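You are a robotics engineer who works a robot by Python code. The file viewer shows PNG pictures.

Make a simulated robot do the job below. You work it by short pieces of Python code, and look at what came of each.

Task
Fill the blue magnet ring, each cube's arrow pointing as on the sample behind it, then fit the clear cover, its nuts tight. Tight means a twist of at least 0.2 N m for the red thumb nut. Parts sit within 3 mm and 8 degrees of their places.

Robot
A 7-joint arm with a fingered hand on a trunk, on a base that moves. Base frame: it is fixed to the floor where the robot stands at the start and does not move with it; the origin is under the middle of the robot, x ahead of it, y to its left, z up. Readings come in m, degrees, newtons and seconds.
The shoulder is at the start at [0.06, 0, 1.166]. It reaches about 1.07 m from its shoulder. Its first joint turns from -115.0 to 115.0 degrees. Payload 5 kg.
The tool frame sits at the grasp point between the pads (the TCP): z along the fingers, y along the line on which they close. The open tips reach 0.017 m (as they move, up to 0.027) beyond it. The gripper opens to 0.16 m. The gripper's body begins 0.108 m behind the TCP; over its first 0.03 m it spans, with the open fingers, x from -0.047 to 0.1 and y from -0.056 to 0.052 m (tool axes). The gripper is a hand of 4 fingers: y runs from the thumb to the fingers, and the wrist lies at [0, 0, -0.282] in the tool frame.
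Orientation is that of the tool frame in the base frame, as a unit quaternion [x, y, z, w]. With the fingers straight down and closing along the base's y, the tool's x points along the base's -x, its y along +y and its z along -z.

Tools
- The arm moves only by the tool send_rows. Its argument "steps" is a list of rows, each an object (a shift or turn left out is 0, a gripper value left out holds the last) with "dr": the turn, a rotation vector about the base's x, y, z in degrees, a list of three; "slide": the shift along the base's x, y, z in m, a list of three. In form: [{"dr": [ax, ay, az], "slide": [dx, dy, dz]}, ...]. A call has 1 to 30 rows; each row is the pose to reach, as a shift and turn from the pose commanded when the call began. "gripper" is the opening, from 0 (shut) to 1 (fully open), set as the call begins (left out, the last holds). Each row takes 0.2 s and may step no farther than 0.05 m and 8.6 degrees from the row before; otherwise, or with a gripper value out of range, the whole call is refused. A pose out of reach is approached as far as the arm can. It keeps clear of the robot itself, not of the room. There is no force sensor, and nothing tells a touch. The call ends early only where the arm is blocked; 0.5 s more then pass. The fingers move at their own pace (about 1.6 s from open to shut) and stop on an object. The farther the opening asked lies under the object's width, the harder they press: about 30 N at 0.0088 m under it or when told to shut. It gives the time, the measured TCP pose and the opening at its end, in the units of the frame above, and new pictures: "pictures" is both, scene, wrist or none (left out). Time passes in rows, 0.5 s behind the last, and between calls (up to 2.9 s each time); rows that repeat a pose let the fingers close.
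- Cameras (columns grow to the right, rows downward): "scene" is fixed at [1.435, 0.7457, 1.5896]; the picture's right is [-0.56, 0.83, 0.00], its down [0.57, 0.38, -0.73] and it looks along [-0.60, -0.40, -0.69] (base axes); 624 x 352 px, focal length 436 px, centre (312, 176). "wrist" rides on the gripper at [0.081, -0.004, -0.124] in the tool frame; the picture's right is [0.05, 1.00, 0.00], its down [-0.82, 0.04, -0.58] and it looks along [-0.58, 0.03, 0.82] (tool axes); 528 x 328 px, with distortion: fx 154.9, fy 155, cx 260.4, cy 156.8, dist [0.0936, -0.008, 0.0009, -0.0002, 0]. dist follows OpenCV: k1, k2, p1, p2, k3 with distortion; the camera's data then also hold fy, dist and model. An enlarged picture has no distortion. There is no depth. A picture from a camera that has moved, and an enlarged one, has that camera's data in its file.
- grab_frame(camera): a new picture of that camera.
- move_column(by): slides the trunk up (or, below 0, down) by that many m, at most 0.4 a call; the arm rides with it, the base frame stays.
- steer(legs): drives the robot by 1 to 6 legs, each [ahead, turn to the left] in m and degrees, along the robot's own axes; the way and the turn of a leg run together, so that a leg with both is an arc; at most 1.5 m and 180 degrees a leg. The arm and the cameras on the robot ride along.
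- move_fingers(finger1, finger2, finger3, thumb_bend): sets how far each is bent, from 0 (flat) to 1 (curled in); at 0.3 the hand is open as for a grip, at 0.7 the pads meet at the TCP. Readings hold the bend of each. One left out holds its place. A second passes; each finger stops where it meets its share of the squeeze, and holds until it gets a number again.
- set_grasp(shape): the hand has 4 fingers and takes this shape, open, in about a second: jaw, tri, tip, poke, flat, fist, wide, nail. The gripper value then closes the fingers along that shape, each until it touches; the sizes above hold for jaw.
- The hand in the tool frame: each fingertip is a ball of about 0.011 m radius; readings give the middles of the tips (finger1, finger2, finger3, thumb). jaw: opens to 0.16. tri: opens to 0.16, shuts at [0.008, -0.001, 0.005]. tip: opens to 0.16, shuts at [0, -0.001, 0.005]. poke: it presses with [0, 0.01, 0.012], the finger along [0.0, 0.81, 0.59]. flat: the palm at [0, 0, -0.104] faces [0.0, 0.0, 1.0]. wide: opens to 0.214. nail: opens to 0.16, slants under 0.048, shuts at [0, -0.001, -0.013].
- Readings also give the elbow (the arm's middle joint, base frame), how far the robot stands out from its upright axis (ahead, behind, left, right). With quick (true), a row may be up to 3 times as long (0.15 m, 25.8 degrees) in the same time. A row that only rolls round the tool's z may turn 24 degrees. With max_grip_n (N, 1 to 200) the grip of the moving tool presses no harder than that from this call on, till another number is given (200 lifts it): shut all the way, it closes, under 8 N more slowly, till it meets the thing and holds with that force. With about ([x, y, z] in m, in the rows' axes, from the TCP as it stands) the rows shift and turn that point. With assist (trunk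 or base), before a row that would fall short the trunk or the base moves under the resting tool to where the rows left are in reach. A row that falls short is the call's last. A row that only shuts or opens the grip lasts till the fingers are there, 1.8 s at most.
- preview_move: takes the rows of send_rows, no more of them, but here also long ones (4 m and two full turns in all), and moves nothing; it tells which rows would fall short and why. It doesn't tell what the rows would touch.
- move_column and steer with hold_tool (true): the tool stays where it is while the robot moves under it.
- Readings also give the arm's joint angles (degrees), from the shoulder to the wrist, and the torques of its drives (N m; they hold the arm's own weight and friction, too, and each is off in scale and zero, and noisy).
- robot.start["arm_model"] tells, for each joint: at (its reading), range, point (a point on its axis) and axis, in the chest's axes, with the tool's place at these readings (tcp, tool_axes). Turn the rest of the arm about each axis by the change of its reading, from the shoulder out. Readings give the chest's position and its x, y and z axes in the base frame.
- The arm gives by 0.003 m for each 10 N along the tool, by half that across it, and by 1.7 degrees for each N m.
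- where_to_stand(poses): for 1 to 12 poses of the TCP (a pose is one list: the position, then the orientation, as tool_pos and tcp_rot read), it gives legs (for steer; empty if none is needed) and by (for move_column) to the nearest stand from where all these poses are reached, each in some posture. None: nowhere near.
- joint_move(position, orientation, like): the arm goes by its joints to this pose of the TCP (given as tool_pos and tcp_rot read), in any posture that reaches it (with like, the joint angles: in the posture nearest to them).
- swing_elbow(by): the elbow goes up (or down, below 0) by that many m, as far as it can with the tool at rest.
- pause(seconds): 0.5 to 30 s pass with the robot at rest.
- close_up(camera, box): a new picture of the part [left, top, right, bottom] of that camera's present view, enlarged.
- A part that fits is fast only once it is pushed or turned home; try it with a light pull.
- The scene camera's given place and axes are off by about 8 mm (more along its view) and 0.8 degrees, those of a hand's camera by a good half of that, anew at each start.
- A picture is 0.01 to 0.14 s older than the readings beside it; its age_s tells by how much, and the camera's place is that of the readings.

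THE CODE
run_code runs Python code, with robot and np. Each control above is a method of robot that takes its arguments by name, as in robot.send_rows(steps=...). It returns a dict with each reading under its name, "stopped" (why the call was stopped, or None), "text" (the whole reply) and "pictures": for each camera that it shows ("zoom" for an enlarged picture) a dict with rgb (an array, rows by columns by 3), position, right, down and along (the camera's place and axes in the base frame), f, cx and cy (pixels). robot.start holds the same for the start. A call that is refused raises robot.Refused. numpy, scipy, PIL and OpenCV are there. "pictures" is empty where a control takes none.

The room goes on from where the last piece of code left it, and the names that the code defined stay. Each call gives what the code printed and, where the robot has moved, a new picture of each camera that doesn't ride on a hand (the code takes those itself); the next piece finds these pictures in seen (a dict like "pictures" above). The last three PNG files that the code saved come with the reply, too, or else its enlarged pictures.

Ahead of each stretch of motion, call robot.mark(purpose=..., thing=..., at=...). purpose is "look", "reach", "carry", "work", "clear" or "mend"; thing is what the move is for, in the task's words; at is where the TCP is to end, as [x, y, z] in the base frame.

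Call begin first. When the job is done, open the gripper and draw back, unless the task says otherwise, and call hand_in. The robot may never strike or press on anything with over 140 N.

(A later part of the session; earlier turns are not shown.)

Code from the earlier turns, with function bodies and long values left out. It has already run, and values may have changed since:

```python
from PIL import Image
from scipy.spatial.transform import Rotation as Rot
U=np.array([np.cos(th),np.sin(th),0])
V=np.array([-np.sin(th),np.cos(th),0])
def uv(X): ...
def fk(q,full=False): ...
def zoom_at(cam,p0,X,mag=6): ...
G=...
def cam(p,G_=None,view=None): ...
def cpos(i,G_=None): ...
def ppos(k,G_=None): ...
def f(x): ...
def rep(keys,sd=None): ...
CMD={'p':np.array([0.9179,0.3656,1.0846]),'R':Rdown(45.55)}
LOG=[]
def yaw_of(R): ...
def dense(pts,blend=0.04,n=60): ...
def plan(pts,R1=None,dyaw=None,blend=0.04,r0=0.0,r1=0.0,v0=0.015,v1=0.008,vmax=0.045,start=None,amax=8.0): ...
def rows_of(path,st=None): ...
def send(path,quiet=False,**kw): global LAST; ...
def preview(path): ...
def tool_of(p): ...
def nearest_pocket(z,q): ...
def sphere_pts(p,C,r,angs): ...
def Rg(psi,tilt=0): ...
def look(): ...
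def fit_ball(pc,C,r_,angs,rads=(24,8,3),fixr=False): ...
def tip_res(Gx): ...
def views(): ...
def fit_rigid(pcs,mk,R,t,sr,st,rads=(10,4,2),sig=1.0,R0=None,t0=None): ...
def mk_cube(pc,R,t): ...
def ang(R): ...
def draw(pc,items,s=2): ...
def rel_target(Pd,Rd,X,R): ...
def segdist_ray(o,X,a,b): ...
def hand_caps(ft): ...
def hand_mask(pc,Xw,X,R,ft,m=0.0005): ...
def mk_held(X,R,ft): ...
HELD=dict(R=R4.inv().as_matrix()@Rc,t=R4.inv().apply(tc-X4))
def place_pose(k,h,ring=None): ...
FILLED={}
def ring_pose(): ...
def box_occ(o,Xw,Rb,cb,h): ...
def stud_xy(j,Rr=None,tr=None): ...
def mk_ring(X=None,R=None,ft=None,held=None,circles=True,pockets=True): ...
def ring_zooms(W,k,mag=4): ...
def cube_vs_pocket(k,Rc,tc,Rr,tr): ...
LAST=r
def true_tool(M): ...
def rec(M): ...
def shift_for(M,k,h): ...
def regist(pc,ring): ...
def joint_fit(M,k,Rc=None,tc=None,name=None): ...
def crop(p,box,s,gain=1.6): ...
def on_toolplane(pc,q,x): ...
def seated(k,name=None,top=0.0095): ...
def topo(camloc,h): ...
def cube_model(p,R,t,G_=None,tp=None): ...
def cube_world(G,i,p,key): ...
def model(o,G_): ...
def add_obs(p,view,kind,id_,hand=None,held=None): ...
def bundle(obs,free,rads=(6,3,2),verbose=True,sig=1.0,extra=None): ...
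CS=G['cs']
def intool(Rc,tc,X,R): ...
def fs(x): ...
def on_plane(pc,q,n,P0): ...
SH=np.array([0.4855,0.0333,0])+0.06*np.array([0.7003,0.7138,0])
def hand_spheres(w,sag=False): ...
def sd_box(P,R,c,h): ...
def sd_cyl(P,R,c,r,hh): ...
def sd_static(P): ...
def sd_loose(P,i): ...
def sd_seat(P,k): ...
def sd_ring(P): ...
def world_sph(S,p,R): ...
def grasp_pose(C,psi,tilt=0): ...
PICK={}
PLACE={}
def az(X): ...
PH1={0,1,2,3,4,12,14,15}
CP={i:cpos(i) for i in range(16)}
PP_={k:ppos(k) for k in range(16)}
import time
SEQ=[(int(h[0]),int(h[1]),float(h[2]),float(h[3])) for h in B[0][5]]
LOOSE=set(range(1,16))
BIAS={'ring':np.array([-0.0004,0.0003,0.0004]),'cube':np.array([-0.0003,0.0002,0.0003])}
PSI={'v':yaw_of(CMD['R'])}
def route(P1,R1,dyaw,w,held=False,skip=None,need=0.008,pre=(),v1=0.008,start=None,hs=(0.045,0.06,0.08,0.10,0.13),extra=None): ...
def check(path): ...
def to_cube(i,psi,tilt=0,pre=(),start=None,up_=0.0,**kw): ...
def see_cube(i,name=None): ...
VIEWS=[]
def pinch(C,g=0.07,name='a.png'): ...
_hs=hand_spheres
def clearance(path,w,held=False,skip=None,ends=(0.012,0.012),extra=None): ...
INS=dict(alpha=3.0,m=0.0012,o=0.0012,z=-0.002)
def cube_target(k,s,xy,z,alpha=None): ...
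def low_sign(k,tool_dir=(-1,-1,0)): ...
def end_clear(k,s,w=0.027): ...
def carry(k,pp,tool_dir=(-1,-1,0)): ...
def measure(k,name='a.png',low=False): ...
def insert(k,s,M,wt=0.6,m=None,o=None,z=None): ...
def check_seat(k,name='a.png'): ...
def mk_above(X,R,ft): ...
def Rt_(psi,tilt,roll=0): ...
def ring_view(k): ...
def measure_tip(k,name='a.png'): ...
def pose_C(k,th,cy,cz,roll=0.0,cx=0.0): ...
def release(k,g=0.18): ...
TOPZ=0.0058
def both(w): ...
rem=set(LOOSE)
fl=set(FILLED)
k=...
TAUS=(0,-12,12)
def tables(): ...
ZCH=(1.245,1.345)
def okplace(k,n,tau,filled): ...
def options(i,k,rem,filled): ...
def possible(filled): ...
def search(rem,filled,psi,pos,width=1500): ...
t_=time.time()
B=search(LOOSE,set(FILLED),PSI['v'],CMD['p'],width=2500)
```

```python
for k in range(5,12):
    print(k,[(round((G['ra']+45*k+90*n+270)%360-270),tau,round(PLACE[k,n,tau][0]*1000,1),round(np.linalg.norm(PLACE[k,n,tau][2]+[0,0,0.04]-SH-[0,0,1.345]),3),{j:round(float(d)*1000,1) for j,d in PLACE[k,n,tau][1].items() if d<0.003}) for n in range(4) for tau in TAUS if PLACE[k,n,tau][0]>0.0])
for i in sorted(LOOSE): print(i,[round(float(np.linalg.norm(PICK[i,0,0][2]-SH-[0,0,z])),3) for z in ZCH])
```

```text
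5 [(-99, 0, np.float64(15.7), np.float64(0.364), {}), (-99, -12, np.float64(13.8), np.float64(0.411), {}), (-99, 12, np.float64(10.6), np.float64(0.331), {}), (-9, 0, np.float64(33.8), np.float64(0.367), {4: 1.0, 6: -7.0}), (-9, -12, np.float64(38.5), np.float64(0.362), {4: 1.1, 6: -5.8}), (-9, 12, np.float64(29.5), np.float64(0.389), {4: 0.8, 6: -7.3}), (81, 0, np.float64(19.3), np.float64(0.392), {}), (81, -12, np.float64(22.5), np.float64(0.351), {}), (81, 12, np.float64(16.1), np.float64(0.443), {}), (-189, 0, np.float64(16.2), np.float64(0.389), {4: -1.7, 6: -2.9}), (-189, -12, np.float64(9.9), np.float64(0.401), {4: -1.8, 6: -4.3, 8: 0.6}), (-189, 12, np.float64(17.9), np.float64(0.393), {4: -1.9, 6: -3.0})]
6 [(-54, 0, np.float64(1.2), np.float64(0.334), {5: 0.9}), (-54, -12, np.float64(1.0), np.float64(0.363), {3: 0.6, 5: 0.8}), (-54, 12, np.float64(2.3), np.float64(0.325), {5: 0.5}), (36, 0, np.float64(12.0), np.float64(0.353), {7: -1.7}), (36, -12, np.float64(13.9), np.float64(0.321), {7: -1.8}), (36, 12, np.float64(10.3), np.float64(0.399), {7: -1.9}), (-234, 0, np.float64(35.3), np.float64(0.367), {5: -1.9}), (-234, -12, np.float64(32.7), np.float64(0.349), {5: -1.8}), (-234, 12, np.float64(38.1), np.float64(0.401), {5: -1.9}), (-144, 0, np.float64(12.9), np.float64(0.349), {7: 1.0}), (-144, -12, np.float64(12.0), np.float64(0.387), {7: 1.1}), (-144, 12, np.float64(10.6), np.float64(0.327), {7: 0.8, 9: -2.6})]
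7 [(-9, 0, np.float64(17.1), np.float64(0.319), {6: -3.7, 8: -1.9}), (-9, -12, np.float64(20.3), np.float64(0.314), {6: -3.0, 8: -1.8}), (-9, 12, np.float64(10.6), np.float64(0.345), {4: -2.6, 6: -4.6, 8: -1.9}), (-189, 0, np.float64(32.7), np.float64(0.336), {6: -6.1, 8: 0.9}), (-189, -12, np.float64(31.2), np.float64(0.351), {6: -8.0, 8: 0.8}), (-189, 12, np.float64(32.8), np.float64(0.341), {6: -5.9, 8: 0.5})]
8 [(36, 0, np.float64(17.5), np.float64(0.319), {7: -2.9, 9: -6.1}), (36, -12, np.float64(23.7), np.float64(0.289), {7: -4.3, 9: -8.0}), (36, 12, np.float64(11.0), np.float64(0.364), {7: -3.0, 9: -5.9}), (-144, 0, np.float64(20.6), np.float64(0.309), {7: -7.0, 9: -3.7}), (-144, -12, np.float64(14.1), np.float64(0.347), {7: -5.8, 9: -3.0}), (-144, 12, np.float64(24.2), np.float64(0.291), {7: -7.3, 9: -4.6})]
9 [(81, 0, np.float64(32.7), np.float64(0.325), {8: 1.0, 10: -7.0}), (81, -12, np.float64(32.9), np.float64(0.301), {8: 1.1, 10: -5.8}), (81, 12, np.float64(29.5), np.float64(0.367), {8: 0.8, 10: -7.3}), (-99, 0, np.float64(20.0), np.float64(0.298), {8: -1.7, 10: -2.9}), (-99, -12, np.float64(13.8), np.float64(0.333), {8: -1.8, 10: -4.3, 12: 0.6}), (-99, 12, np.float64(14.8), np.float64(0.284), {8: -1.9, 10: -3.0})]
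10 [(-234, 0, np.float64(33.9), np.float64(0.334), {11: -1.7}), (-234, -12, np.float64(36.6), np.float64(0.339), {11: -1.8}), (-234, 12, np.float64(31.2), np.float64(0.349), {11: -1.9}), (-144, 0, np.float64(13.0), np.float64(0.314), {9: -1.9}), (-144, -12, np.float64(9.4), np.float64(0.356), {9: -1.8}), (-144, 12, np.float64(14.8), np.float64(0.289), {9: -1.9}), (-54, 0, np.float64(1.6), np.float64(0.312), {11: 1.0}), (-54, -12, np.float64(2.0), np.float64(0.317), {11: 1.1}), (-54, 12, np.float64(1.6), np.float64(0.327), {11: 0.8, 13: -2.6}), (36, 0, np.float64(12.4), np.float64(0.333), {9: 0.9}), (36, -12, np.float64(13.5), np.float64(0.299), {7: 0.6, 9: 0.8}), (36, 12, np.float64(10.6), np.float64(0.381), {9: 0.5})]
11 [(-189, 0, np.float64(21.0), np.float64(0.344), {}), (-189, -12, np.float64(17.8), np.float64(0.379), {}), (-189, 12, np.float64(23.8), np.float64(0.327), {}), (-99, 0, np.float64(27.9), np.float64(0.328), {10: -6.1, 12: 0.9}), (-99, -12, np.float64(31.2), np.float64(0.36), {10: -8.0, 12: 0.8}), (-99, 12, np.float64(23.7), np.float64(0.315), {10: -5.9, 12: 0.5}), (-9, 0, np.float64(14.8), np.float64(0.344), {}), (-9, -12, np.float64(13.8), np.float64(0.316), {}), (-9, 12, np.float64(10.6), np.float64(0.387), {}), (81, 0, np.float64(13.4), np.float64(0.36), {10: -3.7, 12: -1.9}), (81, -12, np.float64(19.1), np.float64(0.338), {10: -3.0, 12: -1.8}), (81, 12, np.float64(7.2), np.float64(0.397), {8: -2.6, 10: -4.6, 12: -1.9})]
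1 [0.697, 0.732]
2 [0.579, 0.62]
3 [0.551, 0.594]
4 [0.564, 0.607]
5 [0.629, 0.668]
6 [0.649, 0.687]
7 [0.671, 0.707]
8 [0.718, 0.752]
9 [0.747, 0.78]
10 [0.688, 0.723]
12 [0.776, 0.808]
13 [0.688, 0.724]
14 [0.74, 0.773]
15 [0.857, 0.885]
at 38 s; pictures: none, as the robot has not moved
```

```python
def okplace(k,n,tau,filled):
    st2,o2,w=PLACE[k,n,tau]; S_=SH+[0,0,ZCH[k not in PH1]]
    return st2>=0.004 and all(o2[j]>=(0.0008 if k in(7,9,10) else 0.003) for j in filled) and np.linalg.norm(w+[0,0,0.04]-S_)>0.30
B=search(LOOSE,set(FILLED),PSI['v'],CMD['p'],width=2500)
for b in B[:3]: print(round(b[0]),b[5])
```

```text
328 [(2, 4, -125.1, -143.8, 0, 12, 12), (1, 14, -206.0, -143.8, 0, 12, 12), (14, 0, -44.5, 36.2, 0, 12, 12), (9, 2, 41.6, 36.2, 0, 12, 12), (15, 1, 31.8, -8.8, -25, 5, 12), (13, 15, -52.1, -98.8, 12, 5, 8), (12, 12, -30.6, 36.2, 0, 12, 10), (6, 8, 19.9, 36.2, 0, 12, 12), (10, 7, -19.5, -188.8, 0, 12, 12), (7, 11, -94.7, -8.8, 0, 12, 12), (8, 6, 41.8, 126.2, 0, 12, 12), (4, 9, 101.0, 81.2, 0, 12, 12), (5, 5, 37.6, 81.2, 0, 12, 12), (3, 10, 48.7, 36.2, 0, 12, 12)]
329 [(2, 4, -125.1, -143.8, 0, 12, 12), (1, 14, -206.0, -143.8, 0, 12, 12), (14, 0, -44.5, 36.2, 0, 12, 12), (9, 2, 41.6, 36.2, 0, 12, 12), (15, 1, 31.8, -8.8, -25, 5, 12), (13, 15, -52.1, -98.8, 12, 5, 8), (12, 12, -30.6, 36.2, 0, 12, 10), (6, 8, 19.9, 36.2, 0, 12, 12), (10, 7, -19.5, -188.8, 0, 12, 12), (7, 11, -94.7, -8.8, 0, 12, 12), (8, 6, 41.8, 126.2, 0, 12, 12), (4, 9, 101.0, 81.2, 0, 12, 12), (3, 10, 48.7, 36.2, 0, 12, 12), (5, 5, 37.6, 81.2, 0, 12, 12)]
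343 [(14, 0, -44.5, 36.2, 0, 12, 12), (8, 4, 41.8, 36.2, 0, 12, 9), (9, 2, 41.6, 36.2, 0, 12, 12), (15, 1, 31.8, -8.8, -25, 5, 12), (13, 14, -52.1, -143.8, 0, 12, 12), (1, 15, -206.0, -98.8, 12, 12, 8), (12, 12, -30.6, 36.2, 0, 12, 10), (6, 8, 19.9, 36.2, 0, 12, 12), (7, 7, -94.7, -188.8, 0, 12, 12), (10, 6, -19.5, 126.2, 0, 12, 12), (4, 9, 101.0, 81.2, 0, 12, 12), (2, 5, 54.9, 81.2, 0, 12, 12), (3, 10, 48.7, 36.2, 0, 12, 12), (5, 11, 37.6, -8.8, 0, 12, 12)]
at 38 s; pictures: none, as the robot has not moved
```

```python
SEQ=list(B[0][5]); INS.update(m=0.0014,o=0.0014,z=-0.002); BIAS['ring']=np.array([0.0003,-0.0003,0.0004])
def pinch(C,name='a.png',n=10):
    i=C['i']; VIEWS.append(C); e=C['X']+(cpos(i)-C['tc'])-CMD['p']; BIAS['cube']=0.7*BIAS['cube']+0.3*e
    t=C['R'].inv().apply(C['tc']-C['X']); d=C['R'].apply(t-[0,-0.0002,TOPZ])
    if abs(t[0])>0.0025 or abs(t[1])>0.0035 or not -0.0013<d[2]<0.0016:
        print('  trim',d*1000); R1=CMD['R']; send([(CMD['p']+d*0.85,R1)]); C=see_cube(i)
    r=send([(CMD['p'],CMD['R'])],gripper=0.0,max_grip_n=n); print('  tips',r['fingertips'])
    W,X,R=look(); tc=X+R.apply(C['R'].inv().apply(C['tc']-C['X'])); z=zoom_at('wrist',cam(W),tc-[0,0,0.008],6); mk=mk_held(X,R,r['fingertips'])
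    Rc,tc,inf=fit_rigid([cam(z)],mk,R.as_matrix()@C['R'].inv().as_matrix()@C['Rc'],tc,[2,2,3],[0.003,0.003,0.001],rads=(22,8,3,2))
    print('  held',intool(Rc,tc,X,R),inf['n'],inf['of'],inf['med'],inf['x'])
    if name: Image.fromarray(draw(cam(z),[(mk,Rc,tc)],1)).save(name)
    HELD.update(R=R.inv().as_matrix()@Rc,t=R.inv().apply(tc-X)); LOOSE.discard(i)
    assert 0.011<r['width']<0.019 and inf['med']<0.3 and inf['n']>0.7*inf['of']
i,k,ps,pp,tau=SEQ.pop(0)[:5]
to_cube(i,ps,tau); C=see_cube(i); pinch(C)
s=carry(k,pp); M=measure(k,'b.png'); print(LAST['fingertips'])
```

```text
route 12 (0.0129, 'stud0', 0) 0.045 0
t=41.2 n=12 at [0.5017 0.6135 0.7638] yaw -125.1 err mm [-0.3 -0.6  1.4] deg [-0.01 -0.12  0.25] w=0.0293 q=[-30.1, 64.8, 22.8, 96.4, 141.3, -35.6, -6.3] chest z 1.2453
  true-cmd mm [-1.37 -0.36 -0.75] deg [-0.12 -0.06  0.26]
  cube 2 in tool (array([0.32, 0.24, 6.42]), array([-0.15,  0.04, -0.32])) 208 208 0.1 vs map [-0.06 -1.26  0.34 -1.43]
t=42.7 n=1 at [0.5017 0.6135 0.7638] yaw -125.1 err mm [-0.1 -0.6  1.4] deg [-0.05 -0.02 -0.16] w=0.0133 q=[-30.2, 64.8, 22.6, 96.4, 141.4, -35.5, -5.9] chest z 1.2453
  tips [[0.0304, 0.1107, -0.0035], [-0.0003, 0.0167, 0.0059], [-0.0292, 0.113, -0.0053], [0.0, -0.0187, 0.0043]]
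  true-cmd mm [-0.59 -0.24  0.15] deg [-0.02 -0.17 -0.17]
  held (array([ 0.08, -0.34,  6.25]), array([-1.13, -0.11,  0.04])) 156 156 0.14 [ 0.45  0.89  0.35 -0.62  0.14  0.14]
  end clearance {'ring': 0.3} tool z [ 0.1066 -0.0543 -0.9928]
  route 12 (0.0149, 'table', 0) 0.045 0
t=45.6 n=12 at [0.6514 0.371  0.7844] yaw -144.1 err mm [-0.3  0.2  0.4] deg [ 0.32 -0.09  0.03] w=0.0139 q=[-45.1, 52.8, -16.5, 135.2, 125.3, 9.5, 3.8] chest z 1.2449
  true-cmd mm [0.05 0.91 0.93] deg [ 0.15 -0.04  0.08]
  cube 153 153 0.12 [-0.18 -0.03 -0.   -0.01  0.2  -0.21] | ring 604 613 0.26 [ 0.03  0.03  0.01 -0.6   1.01  0.29] [0.03 0.05 0.05 0.11]
  bottom vs pocket mm [-1.95  1.28  4.97] deg [3.1  3.05 0.07]
  track err [ 0.64 -0.08  0.58  0.13 -0.06  0.07]
[[0.0301, 0.0946, 0.0043], [-0.0003, 0.0167, 0.0059], [-0.0302, 0.0952, 0.004], [0.0, -0.0187, 0.0043]]
at 46 s; pictures: scene, a.png, b.png
```

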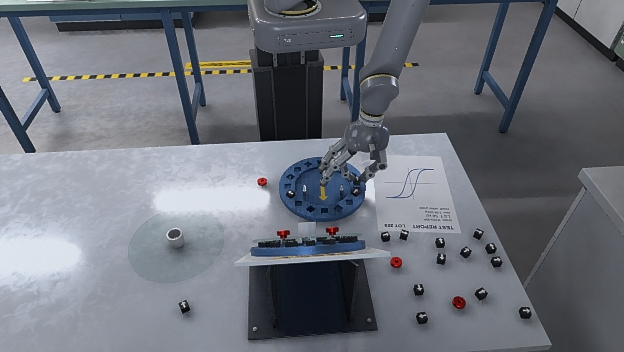

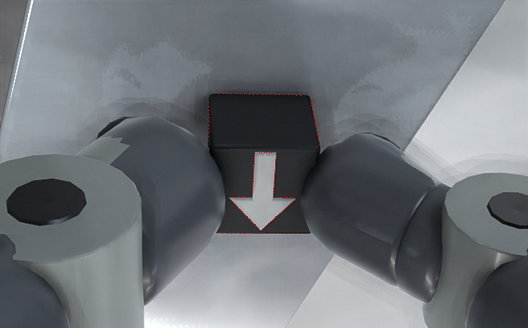

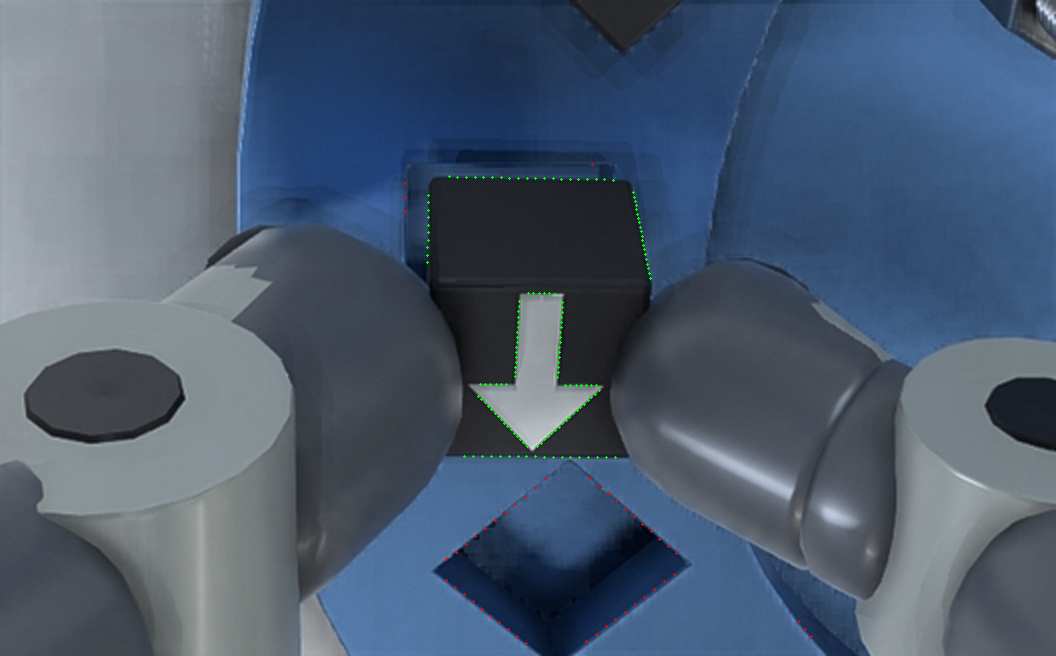

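```python
_hs0=hand_spheres
def _hs(w,sag=False):
    S=_hs0(w,sag)
    if sag:
        ex=[np.r_[np.array([x,0.094,0.005])*(1-t)+np.array([x,0.087,-0.021])*t,0.012] for x in (-0.03,0.03) for t in (0,0.5,1)]
        S=np.r_[S,ex]
    return S
print(end_clear(k,s))
def is_in(M): 
    e,a=M['e'],M['a']; return e[2]<-0.5 and max(abs(e[0]),abs(e[1]))<0.95
M=insert(k,s,M,wt=0.5)
if is_in(M): print(release(k))
```

```text
{'ring': 0.5}
t=46.7 n=4 at [0.6474 0.3713 0.7775] yaw -144.1 err mm [ 0.7 -0.8  0.5] deg [ 0.03 -0.16  0.02] w=0.0147 q=[-46.8, 54.3, -17.2, 134.8, 126.1, 10.8, 3.8] chest z 1.2448
  true-cmd mm [1.45 1.97 0.33] deg [ 0.02 -0.24  0.03]
  cube 122 123 0.13 [-0.71 -2.78 -0.24 -0.11  0.09  0.02] | ring 562 596 0.26 [ 0.04  0.   -0.05  0.2   2.47  0.08] [0.03 0.05 0.05 0.11]
  bottom vs pocket mm [ 0.45 -0.07 -2.18] deg [ 5.38  4.99 -0.15]
  track err [ 1.18 -0.55  0.19 -0.02 -0.24  0.08]
t=48.0 n=1 at [0.6474 0.3713 0.7775] yaw -144.1 err mm [-0.5 -1.1  0.3] deg [-0.08 -0.19  0.12] w=0.0288 q=[-46.7, 54.3, -17.1, 134.8, 126.0, 10.8, 3.8] chest z 1.2449
  tips [[0.0294, 0.1214, -0.0116], [0.0006, 0.0259, 0.006], [-0.0298, 0.1232, -0.0129], [-0.0002, -0.0273, 0.0032]]
  true-cmd mm [0.88 1.77 0.39] deg [ 0.03 -0.15  0.05]
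  seated 4 [ 0.13  0.15 -7.56] [-0.14  0.05 -0.12] 256 256 0.1
True
at 48 s; pictures: scene, a.png
```

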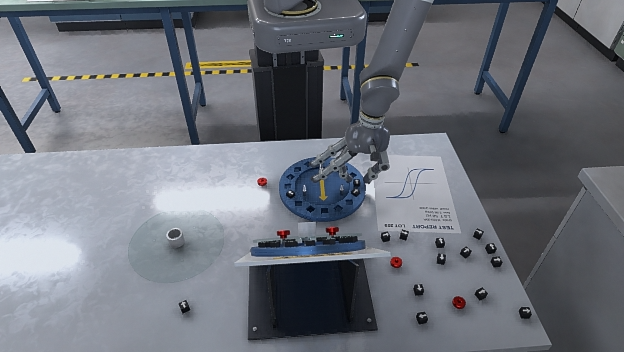

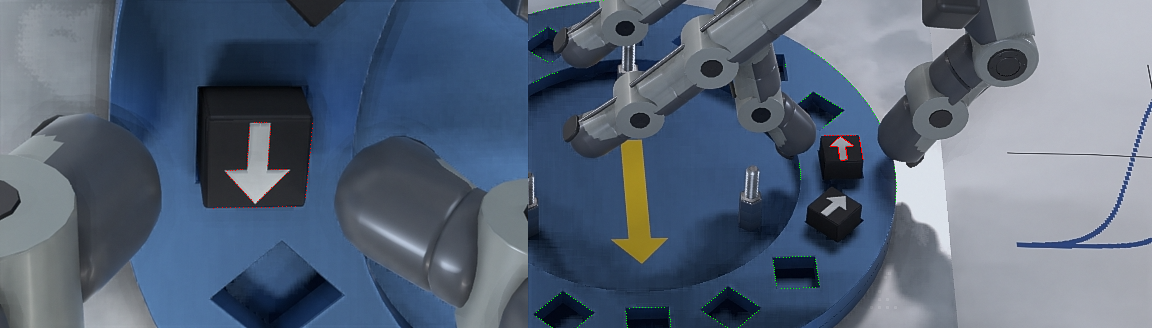

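```python
def tables():
    So=np.r_[_hs0(0.030),_hs0(0.014,True)]; Sr=np.r_[_hs(0.028),_hs(0.014,True)]; PICK.clear(); PLACE.clear()
    for tau in TAUS+(-25,25):
        for i in LOOSE:
            for n in range(4):
                psi=G[f'a{i}']+90*n; p,R=grasp_pose(cpos(i),psi,tau); P,r_=world_sph(So,p,R); st=min([(v-r_).min() for v in sd_static(P).values()]+[(sd_ring(P)-r_).min()]+[(P[:,2]-r_-G['zt'])[np.abs(So[:,1])>0.07].min()+0.003])
                PICK[i,n,tau]=(st,{j:(sd_loose(P,j)-r_).min() for j in LOOSE if j!=i},p+R.apply([0,0,-0.282]))
        for k in set(range(16))-set(FILLED):
            for n in range(4):
                psi=G['ra']+45*k+90*n; R=Rg(psi,tau)*Rot.from_euler('x',-3,degrees=True)*Rot.from_euler('y',3,degrees=True); p=ppos(k)+[0,0,CS-0.002]-R.apply([0,0,TOPZ])
                P,r_=world_sph(Sr,p,R); st=min([(v-r_).min() for v in sd_static(P).values()]+[(sd_ring(P)-r_)[np.abs(Sr[:,1])>0.07].min()+0.003])
                PLACE[k,n,tau]=(st,{j:(sd_seat(P,j)-r_).min() for j in range(16) if j!=k},p+R.apply([0,0,-0.282]))
def review():
    tables(); rem=set(LOOSE); fl=set(FILLED)
    for i,k,ps,pp,tau in [q[:5] for q in SEQ]:
        n=int(round((ps-G[f'a{i}'])/90))%4
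        print(i,k,ps,pp,tau,'pick',round(PICK[i,n,tau][0]*1000,1),round(min([PICK[i,n,tau][1][j] for j in rem if j!=i]+[1])*1000,1),'place',round(PLACE[k,n,tau][0]*1000,1),round(min(PLACE[k,n,tau][1][j] for j in fl)*1000,1)); rem.discard(i); fl.add(k)
review()
def cycle(g=0.18,**kw):
    global i,k,ps,pp,tau,C,s,M
    i,k,ps,pp,tau=SEQ[0][:5]; print('cube',i,'-> pocket',k)
    to_cube(i,ps,tau,**kw); SEQ.pop(0); C=see_cube(i); pinch(C)
    s=carry(k,pp); M=measure(k,'b.png')
    assert np.abs(M['e'][:2]+s*INS['m']*1000).max()<4 and M['ci']['med']<0.3 and M['ri']['med']<0.4
    M=insert(k,s,M,wt=0.5)
    if not is_in(M): print('NOT IN'); return False
    return release(k,g)
print(cycle())
```

```text
1 14 -206.0 -143.8 0 pick 18.4 440.0 place 19.8 8.4
14 0 -44.5 36.2 0 pick 18.4 15.3 place 17.4 11.2
9 2 41.6 36.2 0 pick 18.4 19.0 place 20.9 8.4
15 1 31.8 -8.8 -25 pick 4.8 30.0 place 22.5 6.4
13 15 -52.1 -98.8 12 pick 5.0 60.3 place 9.6 6.4
12 12 -30.6 36.2 0 pick 18.4 49.9 place 10.6 15.3
6 8 19.9 36.2 0 pick 18.4 9.5 place 14.3 45.0
10 7 -19.5 -188.8 0 pick 18.4 15.2 place 25.4 1.7
7 11 -94.7 -8.8 0 pick 18.4 18.3 place 7.1 8.4
8 6 41.8 126.2 0 pick 18.4 55.9 place 34.0 8.4
4 9 101.0 81.2 0 pick 18.4 15.9 place 23.2 1.7
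5 5 37.6 81.2 0 pick 18.4 63.3 place 18.2 6.1
3 10 48.7 36.2 0 pick 18.2 1000 place 13.5 1.7
cube 1 -> pocket 14
  route 21 (0.0149, 'sring', 12) 0.1 0.08
t=52.7 n=21 at [1.1812 0.2466 0.7636] yaw -206.0 err mm [0.2 0.3 0.5] deg [0.14 0.1  0.11] w=0.029 q=[50.0, 82.1, 38.7, 61.4, 144.6, -63.4, -6.8] chest z 1.2444
  true-cmd mm [ 0.58 -0.31  1.52] deg [0.05 0.2  0.21]
  cube 1 in tool (array([ 0.5 , -1.9 ,  5.89]), array([-0.08,  0.17, -0.21])) 208 208 0.09 vs map [-0.    1.46  1.7   1.11]
t=54.2 n=1 at [1.1812 0.2466 0.7636] yaw -206.0 err mm [0.2 0.5 0.1] deg [0.14 0.1  0.11] w=0.0144 q=[50.0, 82.1, 38.7, 61.4, 144.6, -63.3, -6.8] chest z 1.2444
  tips [[0.0301, 0.1109, -0.0028], [0.0006, 0.0157, 0.005], [-0.0299, 0.1132, -0.0048], [-0.0003, -0.0185, 0.0049]]
  true-cmd mm [ 0.57 -0.06  1.07] deg [0.08 0.15 0.21]
  held (array([ 0.5 , -0.91,  5.49]), array([ 0.68,  0.2 , -0.46])) 127 128 0.13 [-0.69  0.31 -0.26 -0.42 -0.88  0.43]
  end clearance {'ring': -0.3, 'k13': 6.6} tool z [ 0.0841 -0.0318 -0.9959]
  route 14 (0.0132, 'sring', 5) 0.045 0.08
t=57.5 n=14 at [0.8013 0.2791 0.7837] yaw -143.5 err mm [ 0.8  0.7 -0.4] deg [ 0.01  0.11 -0.21] w=0.0143 q=[44.3, 61.9, 36.4, 134.5, 80.2, -43.8, 19.0] chest z 1.2449
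  true-cmd mm [0.39 0.54 0.3 ] deg [ 0.15  0.06 -0.33]
  cube 113 129 0.11 [-0.27  0.02  0.21  0.22  0.32  0.02] | ring 766 812 0.2 [ 0.08 -0.09 -0.07  0.91  0.65  0.53] [0.03 0.06 0.04 0.06]
  bottom vs pocket mm [0.56 1.27 4.26] deg [ 2.74 -3.06 -0.05]
  track err [-0.46  0.04 -0.35  0.07  0.15 -0.27]
t=58.7 n=4 at [0.7976 0.2792 0.777 ] yaw -143.7 err mm [ 1.6 -0.3  0.3] deg [-0.11  0.06 -0.11] w=0.0144 q=[44.8, 63.6, 36.5, 134.4, 78.6, -45.2, 20.5] chest z 1.2463
  true-cmd mm [-0.11 -0.27  0.05] deg [-0.06  0.04 -0.08]
  cube 91 98 0.12 [ 1.89 -2.67 -0.05  0.09 -0.07  0.  ] | ring 848 901 0.2 [ 0.05 -0.02 -0.   -0.7   0.72 -0.44] [0.03 0.06 0.03 0.06]
  bottom vs pocket mm [-0.17 -0.35 -1.47] deg [ 6.15 -3.11 -0.21]
  track err [ 0.6  -0.97  0.47 -0.11  0.06 -0.08]
t=60.2 n=1 at [0.7976 0.2792 0.777 ] yaw -143.7 err mm [-0.4 -2.4  0.6] deg [-0.11  0.06 -0.11] w=0.0291 q=[44.8, 63.6, 36.5, 134.5, 78.7, -45.2, 20.5] chest z 1.2462
  tips [[0.0301, 0.1237, -0.0142], [0.0006, 0.0237, 0.0064], [-0.0298, 0.1246, -0.0151], [-0.0009, -0.0277, 0.0044]]
  true-cmd mm [-0.01 -1.12  0.02] deg [-0.15  0.02 -0.13]
  seated 14 [-0.2   0.2  -7.61] [-0.08 -0.01  0.57] 251 256 0.12
True
at 60 s; pictures: scene, b.png, a.png
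```

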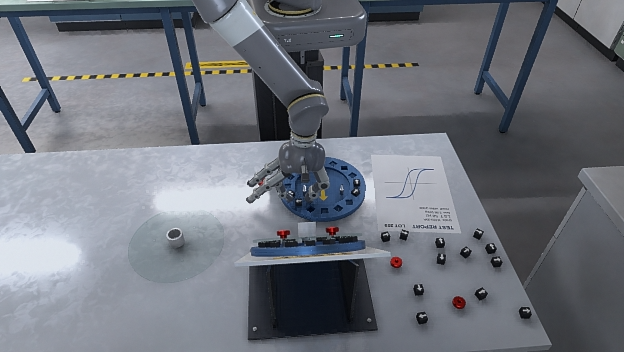

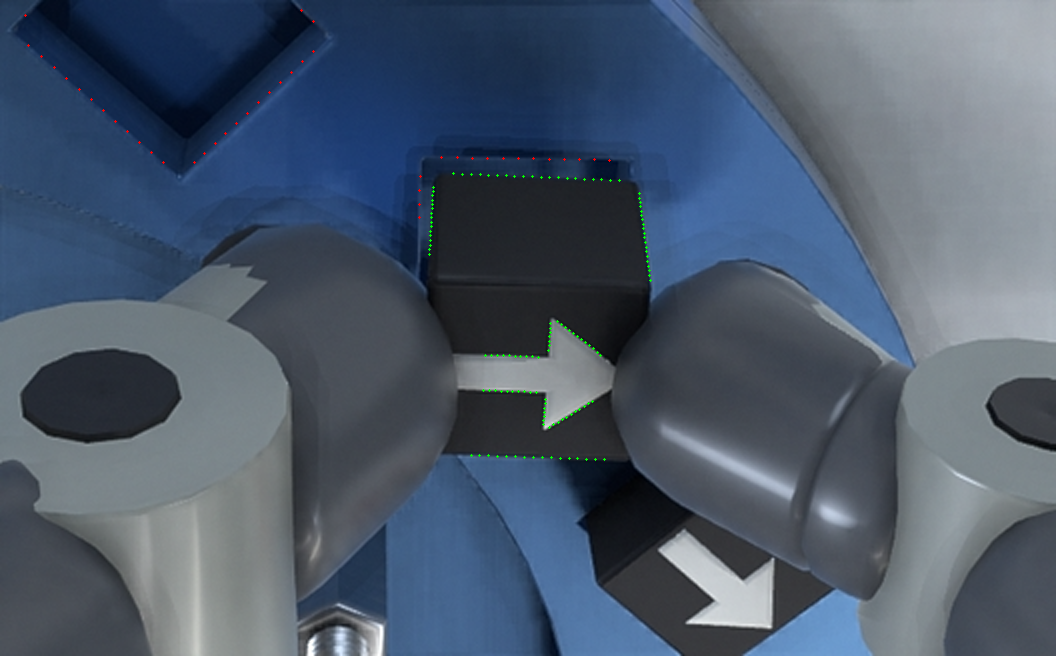

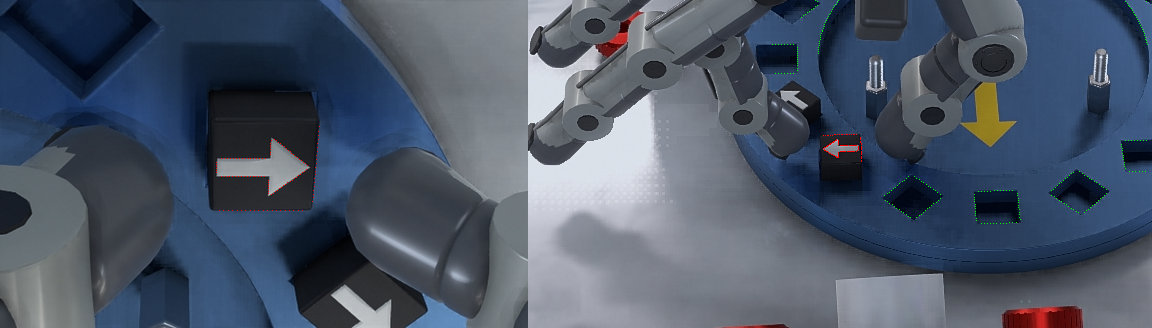

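```python
print(cycle())
```

```text
cube 14 -> pocket 0
  route (best) 19 ((-0.0237, 'sring', 9), 0.13, 0.08)
Traceback (most recent call last):
  File "code64", line 1, in <module>
    print(cycle())
          ~~~~~^^
  File "code63", line 23, in cycle
    to_cube(i,ps,tau,**kw); SEQ.pop(0); C=see_cube(i); pinch(C)
    ~~~~~~~^^^^^^^^^^^^^^^
  File "code45", line 43, in to_cube
    path=route(P,R,psi-PSI['v'],0.029,skip=i,pre=pre,start=start); check(path)
  File "code45", line 33, in route
    res.sort(key=lambda r:-round(r[0],3)); print('  route (best)',len(res[0][1]),res[0][2:]); assert res[0][0]>0.002
                                                                                                     ^^^^^^^^^^^^^^^
AssertionError
at 60 s; pictures: none, as the robot has not moved
```

```python
def route(P1,R1,dyaw,w,held=False,skip=None,need=0.010,pre=(),v1=0.008,start=None,hs=(0.045,0.065,0.09),extra=None,mids=None):
    st=start or CMD; cand=[]
    for h in hs:
        z=max(st['p'][2],P1[2],0.765)+h; z=min(z,0.77+h+0.01) if st['p'][2]<0.81 else z
        a=np.r_[st['p'][:2],max(z,st['p'][2]+0.004)]; b=np.r_[P1[:2],max(z-0.005,P1[2]+0.02)]; L=np.linalg.norm(b-a)
        for mid in mids or [None]+[(f,sd_) for f in (0.5,0.3,0.7) for sd_ in (0.04,0.08,0.12,0.16)]:
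            md=[] if mid is None else [a+(b-a)*mid[0]-U*mid[1]]
            for f0,f1 in ((0,0),(0.35,0),(0,0.35),(0.6,0),(0,0.6)):
                if abs(dyaw)<15 and f0+f1>0: continue
                path=plan([a]+md+[b,P1],R1,dyaw,blend=[0.022]+[0.08]*len(md)+[0.022],r0=min(0.02,(a[2]-st['p'][2])*0.6)+f0*L,r1=0.02+f1*L,v1=v1,start=st)
                D=np.array([st['p']]+[q[0] for q in path]); cand.append((len(path)+np.linalg.norm(np.diff(D,axis=0),axis=1).sum()*15+(f0+f1),path,(h,mid,f0,f1)))
    cand.sort(key=lambda c:c[0]); best=None
    for cost,path,d in cand:
        c=clearance(list(pre)+path,w,held,skip,extra=extra)
        if best is None or c[0]>best[0][0]+0.001: best=(c,path,d)
        if c[0]>=need or (c[0]>0.003 and (c[2]==0 or c[2]>=len(path)-2) and clearance(list(pre)+path,w,held,skip,ends=(0.03,0.03),extra=extra)[0]>=need): best=(c,path,d); break
    print('  route',len(best[1]),best[0],best[2]); assert best[0][0]>0.003
    return list(pre)+best[1]
t_=time.time(); print(cycle()); print(time.time()-t_)
```

```text
cube 14 -> pocket 0
  route 23 (-0.017, 'sring', 12) (0.09, (0.7, 0.16), 0, 0.6)
Traceback (most recent call last):
  File "code65", line 20, in <module>
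    t_=time.time(); print(cycle()); print(time.time()-t_)
                          ~~~~~^^
  File "code63", line 23, in cycle
    to_cube(i,ps,tau,**kw); SEQ.pop(0); C=see_cube(i); pinch(C)
    ~~~~~~~^^^^^^^^^^^^^^^
  File "code45", line 43, in to_cube
    path=route(P,R,psi-PSI['v'],0.029,skip=i,pre=pre,start=start); check(path)
  File "code65", line 18, in route
    print('  route',len(best[1]),best[0],best[2]); assert best[0][0]>0.003
                                                          ^^^^^^^^^^^^^^^^
AssertionError
at 60 s; pictures: none, as the robot has not moved
```

```python
VIA=[(0.86,-0.08),(0.88,-0.03),(0.82,-0.08),(0.84,-0.02),(0.90,0.01),(0.78,-0.08),(0.80,0.0),(0.86,0.03),(0.86,-0.47),(0.80,-0.47),(0.84,-0.53)]
def route(P1,R1,dyaw,w,held=False,skip=None,need=0.010,pre=(),v1=0.008,start=None,hs=(0.045,0.065,0.09),extra=None):
    st=start or CMD; cand=[]
    for h in hs:
        z=max(st['p'][2],P1[2],0.765)+h; z=min(z,0.77+h+0.01) if st['p'][2]<0.81 else z
        a=np.r_[st['p'][:2],max(z,st['p'][2]+0.004)]; b=np.r_[P1[:2],max(z-0.005,P1[2]+0.02)]; L=np.linalg.norm(b-a)
        mids=[None]+[(a+b)/2-U*sd_ for sd_ in (0.04,0.08)]+[U*u_+V*v_+[0,0,z] for u_,v_ in VIA]
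        for mid in mids:
            md=[] if mid is None else [mid]
            if md and np.linalg.norm(mid-a)+np.linalg.norm(mid-b)>L+0.2: continue
            for f0,f1 in ((0,0),(0.35,0),(0,0.35),(0.6,0),(0,0.6)):
                if abs(dyaw)<15 and f0+f1>0: continue
                path=plan([a]+md+[b,P1],R1,dyaw,blend=[0.022]+[0.08]*len(md)+[0.022],r0=min(0.02,(a[2]-st['p'][2])*0.6)+f0*L,r1=0.02+f1*L,v1=v1,start=st)
                D=np.array([st['p']]+[q[0] for q in path]); cand.append((len(path)+np.linalg.norm(np.diff(D,axis=0),axis=1).sum()*15+(f0+f1),path,(h,None if mid is None else uv(mid)[:2],f0,f1)))
    cand.sort(key=lambda c:c[0]); best=None
    for cost,path,d in cand:
        c=clearance(list(pre)+path,w,held,skip,extra=extra)
        if best is None or c[0]>best[0][0]+0.001: best=(c,path,d)
        if c[0]>=need or (c[0]>0.003 and (c[2]<=1 or c[2]>=len(path)-2) and clearance(list(pre)+path,w,held,skip,ends=(0.03,0.03),extra=extra)[0]>=need): best=(c,path,d); break
    print('  route',len(best[1]),best[0],best[2]); assert best[0][0]>0.003
    return list(pre)+best[1]
t_=time.time(); print(cycle()); print(time.time()-t_)
```

```text
cube 14 -> pocket 0
  route 19 (0.0137, 'k13', 0) (0.065, array([0.9 , 0.01]), 0, 0)
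t=64.5 n=19 at [0.9216 0.6822 0.7635] yaw -44.5 err mm [ 0.3 -0.4 -0. ] deg [0.11 0.03 0.15] w=0.0292 q=[12.0, 95.2, 63.5, 50.2, 123.8, -76.4, -121.4] chest z 1.2453
  true-cmd mm [ 0.72  0.14 -0.46] deg [0.15 0.09 0.05]
  cube 14 in tool (array([ 1.3 , -0.55,  4.22]), array([-0.07, -0.17, -0.19])) 197 208 0.09 vs map [-0.14 -0.43  1.87  0.81]
t=66.0 n=1 at [0.9216 0.6822 0.7635] yaw -44.5 err mm [ 0.3 -0.3 -0. ] deg [ 0.07 -0.08 -0.11] w=0.0156 q=[12.1, 95.2, 63.5, 50.3, 123.7, -76.3, -121.4] chest z 1.2452
  tips [[0.0302, 0.1125, -0.0049], [-0.0004, 0.0169, 0.0058], [-0.0297, 0.1089, -0.0026], [-0.0008, -0.0185, 0.003]]
  true-cmd mm [ 0.73  0.27 -0.47] deg [0.19 0.07 0.01]
  held (array([ 1.43, -0.37,  3.95]), array([-0.51, -0.36,  0.02])) 135 155 0.1 [-0.45  0.18  0.22  0.02  0.21  0.27]
  end clearance {'ring': -2.6} tool z [-0.1039  0.043  -0.9937]
  route 15 (0.0102, 'plate', 3) (0.045, array([ 0.9098, -0.123 ]), 0, 0)
t=69.6 n=15 at [0.7845 0.3516 0.782 ] yaw 35.9 err mm [-0.2 -0.4  3.7] deg [-0.18 -0.03 -0.02] w=0.0149 q=[72.1, 110.3, 71.5, 125.3, 99.6, -101.3, -172.4] chest z 1.2454
  true-cmd mm [-0.37 -0.16  2.36] deg [-0.2  -0.09  0.02]
  cube 134 157 0.19 [-0.04 -0.23 -0.01 -0.03  0.05 -0.38] | ring 916 916 0.15 [-0.11  0.02  0.02  0.61 -0.59 -0.28] [0.04 0.05 0.06 0.1 ]
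  bottom vs pocket mm [-1.96  2.61  6.98] deg [ 2.69  2.8  -0.02]
  track err [-0.96  0.34  2.77 -0.09 -0.11 -0.  ]
t=69.9 n=4 at [0.7891 0.3506 0.7742] yaw 35.9 err mm [-4.8  0.6 11.4] deg [-0.22 -0.27 -0.03] w=0.0149 q=[72.0, 110.3, 71.5, 125.3, 99.5, -101.3, -172.3] chest z 1.2455
  true-cmd mm [-5.03  0.81  9.97] deg [-0.28 -0.38 -0.  ]
  cube 117 121 0.19 [-0.03 -0.23 -0.11  0.02  0.03 -0.05] | ring 914 914 0.16 [-0.08  0.03  0.02  0.49 -0.42 -0.07] [0.04 0.06 0.06 0.1 ]
  bottom vs pocket mm [-1.95  2.4   6.5 ] deg [ 2.44  2.62 -0.13]
  track err [-5.52  1.17 10.16 -0.2  -0.41 -0.02]
NOT IN
False
29.805909156799316
at 70 s; pictures: scene, b.png, a.png
```

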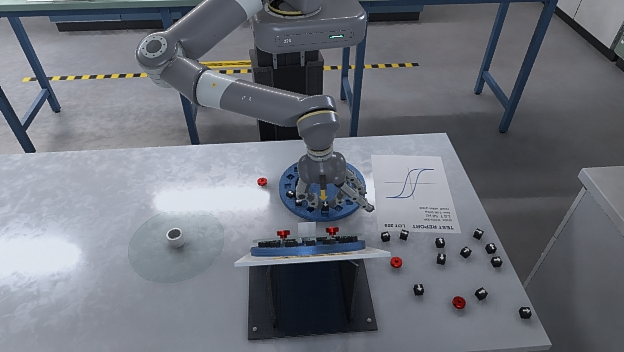

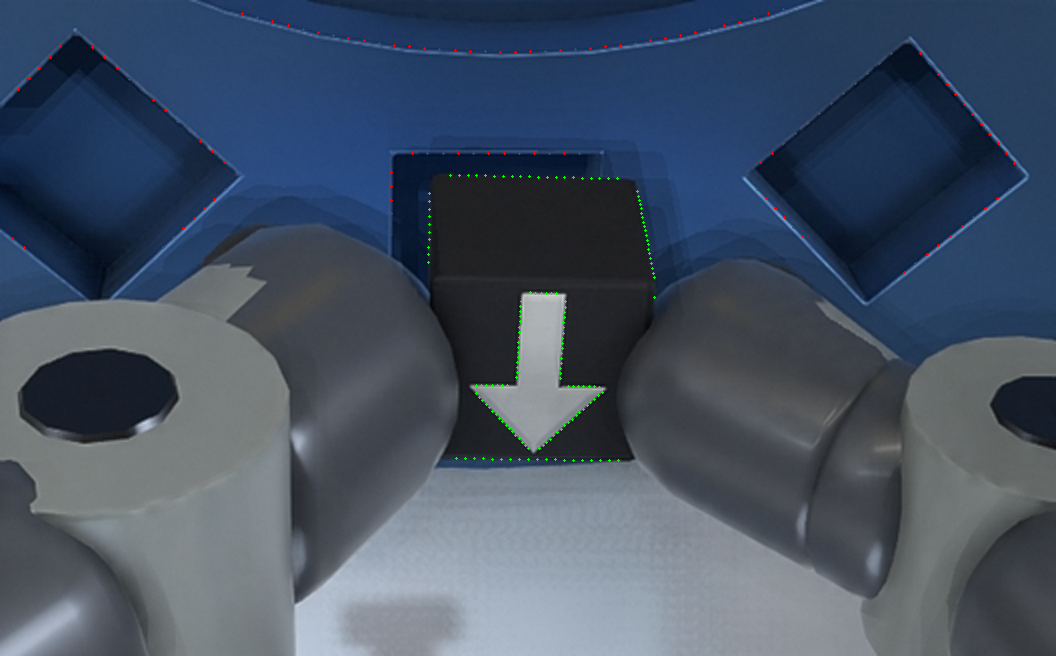

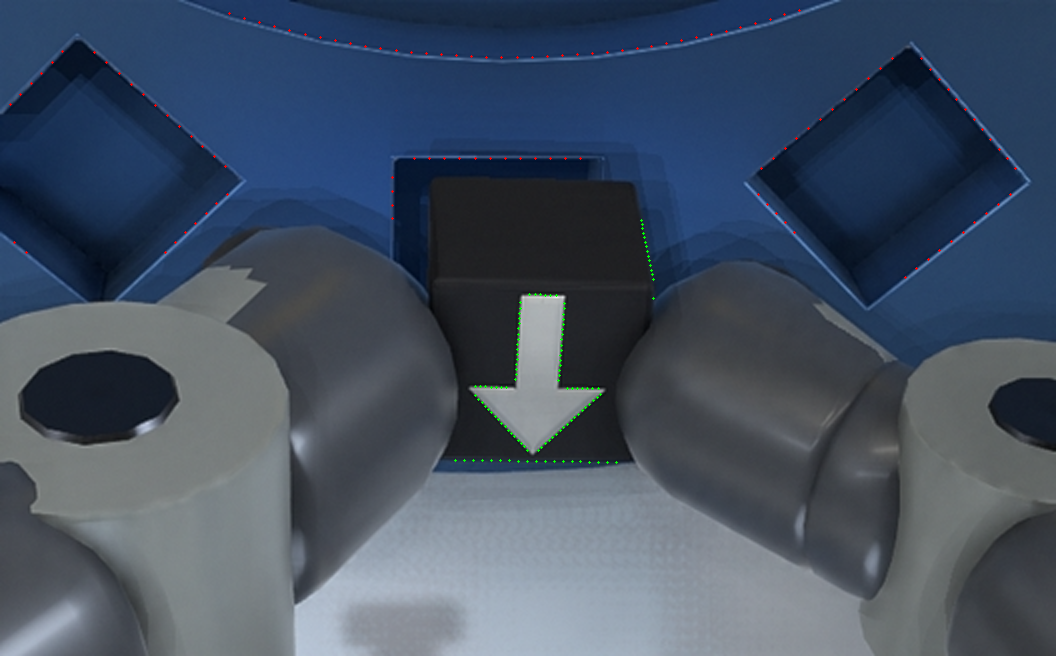

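```python
print(LAST['text'])
print(robot.preview_move(steps=[{'slide':[0,0,0.001]}]))
for p_,R_,r in LOG[-22:]: print(r['time'],r['joint angles'],r['elbow'])
```

```text
time: 69.9
tool_pos: [0.7843, 0.3512, 0.7856]
tcp_rot: [-0.309, 0.949, 0.035, -0.043]
width: 0.0149
shape: tip
bend: [0.23, 0.67, 0.14, 0.66]
fingertips: [[0.0307, 0.0986, 0.0034], [-0.0004, 0.0169, 0.0058], [-0.0297, 0.1089, -0.0026], [0.0004, -0.0188, 0.0042]]
joint angles: [72.0, 110.3, 71.5, 125.3, 99.5, -101.3, -172.3]
joint torques: [1.94, -20.09, 16.76, 6.88, 0.11, 0.43, -0.28]
elbow: [0.8642, -0.0499, 1.1003]
out of reach, approached as far as the arm can: row 1 (row 1: the arm would meet the robot's body; short by 0.005 m and 0.0 degrees)
joints allow a turn about the tool's z of: [350.0, 0.0]
trunk travel left (down, up): [-0.855, 0.135]
robot x, y, heading: [0.4877, 0.0307, 45.3]
stands out: [0.511, 0.302, 0.345, 0.411]
chest position: [0.4855, 0.0332, 1.2455]
chest axes: [[0.7003, 0.7138, -0.0001], [-0.7138, 0.7003, 0.0], [0.0001, 0.0, 1.0]]
{'stopped': None, 'text': 'every row is in reach\nfingertips at the last pose, as now bent (base frame): [[0.702, 0.414, 0.792], [0.774, 0.365, 0.78], [0.745, 0.457, 0.795], [0.795, 0.336, 0.779]]', 'every row is in reach': '', 'fingertips at the last pose, as now bent (base frame)': [[0.702, 0.414, 0.792], [0.774, 0.365, 0.78], [0.745, 0.457, 0.795], [0.795, 0.336, 0.779]], 'pictures': {}}
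28.4 [-45.2, 56.0, -25.9, 134.6, 112.7, 25.6, -42.1] [0.5409, 0.4158, 1.4329]
29.5 [-48.2, 57.8, -26.7, 134.7, 116.7, 26.7, -43.3] [0.5256, 0.4225, 1.4232]
30.7 [-46.8, 51.8, -26.2, 136.9, 112.0, 22.7, -39.1] [0.5301, 0.4007, 1.4569]
32.5 [-55.1, 71.3, -37.2, 107.0, 29.4, 58.8, 27.7] [0.4803, 0.4483, 1.3417]
34.0 [-55.0, 71.1, -37.2, 107.1, 29.5, 58.7, 27.6] [0.4813, 0.4495, 1.3411]
35.9 [-33.2, 54.5, -18.3, 134.3, 114.4, 24.9, -52.3] [0.6088, 0.4032, 1.4395]
36.8 [-37.0, 56.1, -21.3, 135.8, 119.8, 30.3, -58.1] [0.5857, 0.4115, 1.4312]
38.3 [-36.7, 56.1, -21.2, 135.8, 119.5, 30.5, -58.1] [0.5871, 0.413, 1.4312]
41.2 [-30.1, 64.8, 22.8, 96.4, 141.3, -35.6, -6.3] [0.6008, 0.436, 1.3765]
42.7 [-30.2, 64.8, 22.6, 96.4, 141.4, -35.5, -5.9] [0.6008, 0.436, 1.3765]
45.6 [-45.1, 52.8, -16.5, 135.2, 125.3, 9.5, 3.8] [0.5352, 0.4062, 1.45]
46.7 [-46.8, 54.3, -17.2, 134.8, 126.1, 10.8, 3.8] [0.5264, 0.4099, 1.441]
48.0 [-46.7, 54.3, -17.1, 134.8, 126.0, 10.8, 3.8] [0.526, 0.4123, 1.4396]
52.7 [50.0, 82.1, 38.7, 61.4, 144.6, -63.4, -6.8] [0.9175, 0.0723, 1.2698]
54.2 [50.0, 82.1, 38.7, 61.4, 144.6, -63.3, -6.8] [0.9175, 0.0723, 1.2698]
57.5 [44.3, 61.9, 36.4, 134.5, 80.2, -43.8, 19.0] [0.8821, 0.1089, 1.4006]
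58.7 [44.8, 63.6, 36.5, 134.4, 78.6, -45.2, 20.5] [0.8885, 0.1043, 1.3897]
60.2 [44.8, 63.6, 36.5, 134.5, 78.7, -45.2, 20.5] [0.8877, 0.1052, 1.3904]
64.5 [12.0, 95.2, 63.5, 50.2, 123.8, -76.4, -121.4] [0.8267, 0.3177, 1.1929]
66.0 [12.1, 95.2, 63.5, 50.3, 123.7, -76.3, -121.4] [0.8294, 0.3183, 1.193]
69.6 [72.1, 110.3, 71.5, 125.3, 99.6, -101.3, -172.4] [0.8636, -0.0514, 1.1]
69.9 [72.0, 110.3, 71.5, 125.3, 99.5, -101.3, -172.3] [0.8642, -0.0499, 1.1003]
at 70 s; pictures: scene
```

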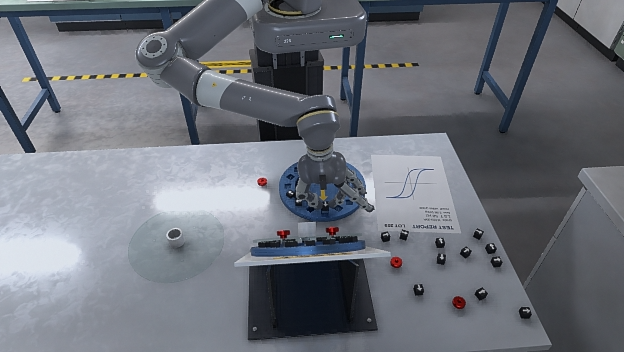

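```python
CH=np.array(LAST['chest axes']).T; U_,_,Vt_=np.linalg.svd(CH); CH=U_@Vt_
def chest(): return np.array([0.4855,0.0333,LAST['chest position'][2]])
def fkw(q,c=None):
    X,R,pts,axs=fk(q,True); c=chest() if c is None else c
    return c+CH@X,CH@R,c+pts@CH.T,axs@CH.T
def jac(q,c=None):
    X,R,pts,axs=fkw(q,c); return X,R,np.r_[np.cross(axs,X-pts).T,axs.T],pts
def ik(q,P,R,fix=None,c=None,it=40):
    q=np.array(q,float)
    for _ in range(it):
        X,Rq,J,pts=jac(q,c); e=np.r_[P-X,Rot.from_matrix(R.as_matrix()@Rq.T).as_rotvec()]
        if fix is not None: J=J.copy(); J[:,fix]=0
        dq=J.T@np.linalg.solve(J@J.T+1e-7*np.eye(6),e); m=np.abs(dq).max(); q+=np.degrees(dq*min(1,0.2/max(m,1e-12)))
        if np.abs(e).max()<1e-6: break
    return q,np.abs(e).max()
q=np.array(LAST['joint angles']); X,Rq,_,_=fkw(q); Rq=Rot.from_matrix(Rq); print(X)
for q3 in np.arange(70,-31,-5):
    q[2]=q3; q,e=ik(q,X,Rq,fix=2); print(q.round(1),round(e,6),fkw(q)[2][3].round(3))
```

```text
[0.7841 0.351  0.7847]
[  70.7  106.7   70.   125.3   99.3  -96.6 -173. ] 0.0 [ 0.875 -0.046  1.122]
[  66.1   95.8   65.   125.3   98.8  -82.3 -175.1] 0.0 [ 0.899 -0.025  1.19 ]
[  61.4   86.8   60.   125.3   98.9  -70.2 -177. ] 0.0 [0.909 0.003 1.247]
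[  56.6   79.4   55.   125.3   99.3  -59.8 -178.7] 0.0 [0.911 0.034 1.295]
[  51.8   73.3   50.   125.3  100.1  -50.7 -180.5] 0.0 [0.906 0.065 1.332]
[  47.    68.3   45.   125.3  101.2  -42.8 -182.5] 0.0 [0.898 0.095 1.363]
[  42.1   64.2   40.   125.3  102.8  -35.8 -184.7] 0.0 [0.887 0.123 1.387]
[  37.2   60.9   35.   125.3  104.9  -29.6 -187.5] 0.0 [0.874 0.15  1.406]
[  32.3   58.2   30.   125.3  108.1  -23.9 -191.1] 0.0 [0.861 0.175 1.421]
[  27.4   56.    25.   125.3  112.8  -18.8 -196.1] 0.0 [0.846 0.198 1.432]
[  22.5   54.3   20.   125.3  120.4  -14.1 -204. ] 0.0 [0.831 0.22  1.441]
[  17.6   53.1   15.   125.3  134.   -10.2 -217.7] 1e-06 [0.816 0.241 1.447]
[  12.6   52.2   10.   125.3  159.7   -7.5 -242.8] 0.0 [0.801 0.261 1.452]
[   7.7   51.7    5.   125.3  196.9   -7.2 -278.3] 0.0 [0.784 0.28  1.454]
[   2.8   51.5    0.   125.3  226.2   -9.4 -304.6] 0.0 [0.768 0.298 1.455]
[  -2.1   51.7   -5.   125.3  243.   -12.9 -317.8] 0.0 [0.751 0.316 1.454]
[  -7.1   52.2  -10.   125.3  253.4  -16.9 -324.3] 0.0 [0.733 0.334 1.452]
[ -12.    53.1  -15.   125.3  260.7  -21.3 -327.4] 0.0 [0.714 0.351 1.447]
[ -16.9   54.3  -20.   125.3  266.4  -26.  -328.7] 0.0 [0.695 0.368 1.441]
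[ -21.8   56.   -25.   125.3  271.4  -30.9 -328.9] 0.0 [0.674 0.384 1.432]
[ -26.7   58.2  -30.   125.3  276.   -36.3 -328.3] 0.0 [0.652 0.4   1.421]
at 70 s; pictures: none, as the robot has not moved
```

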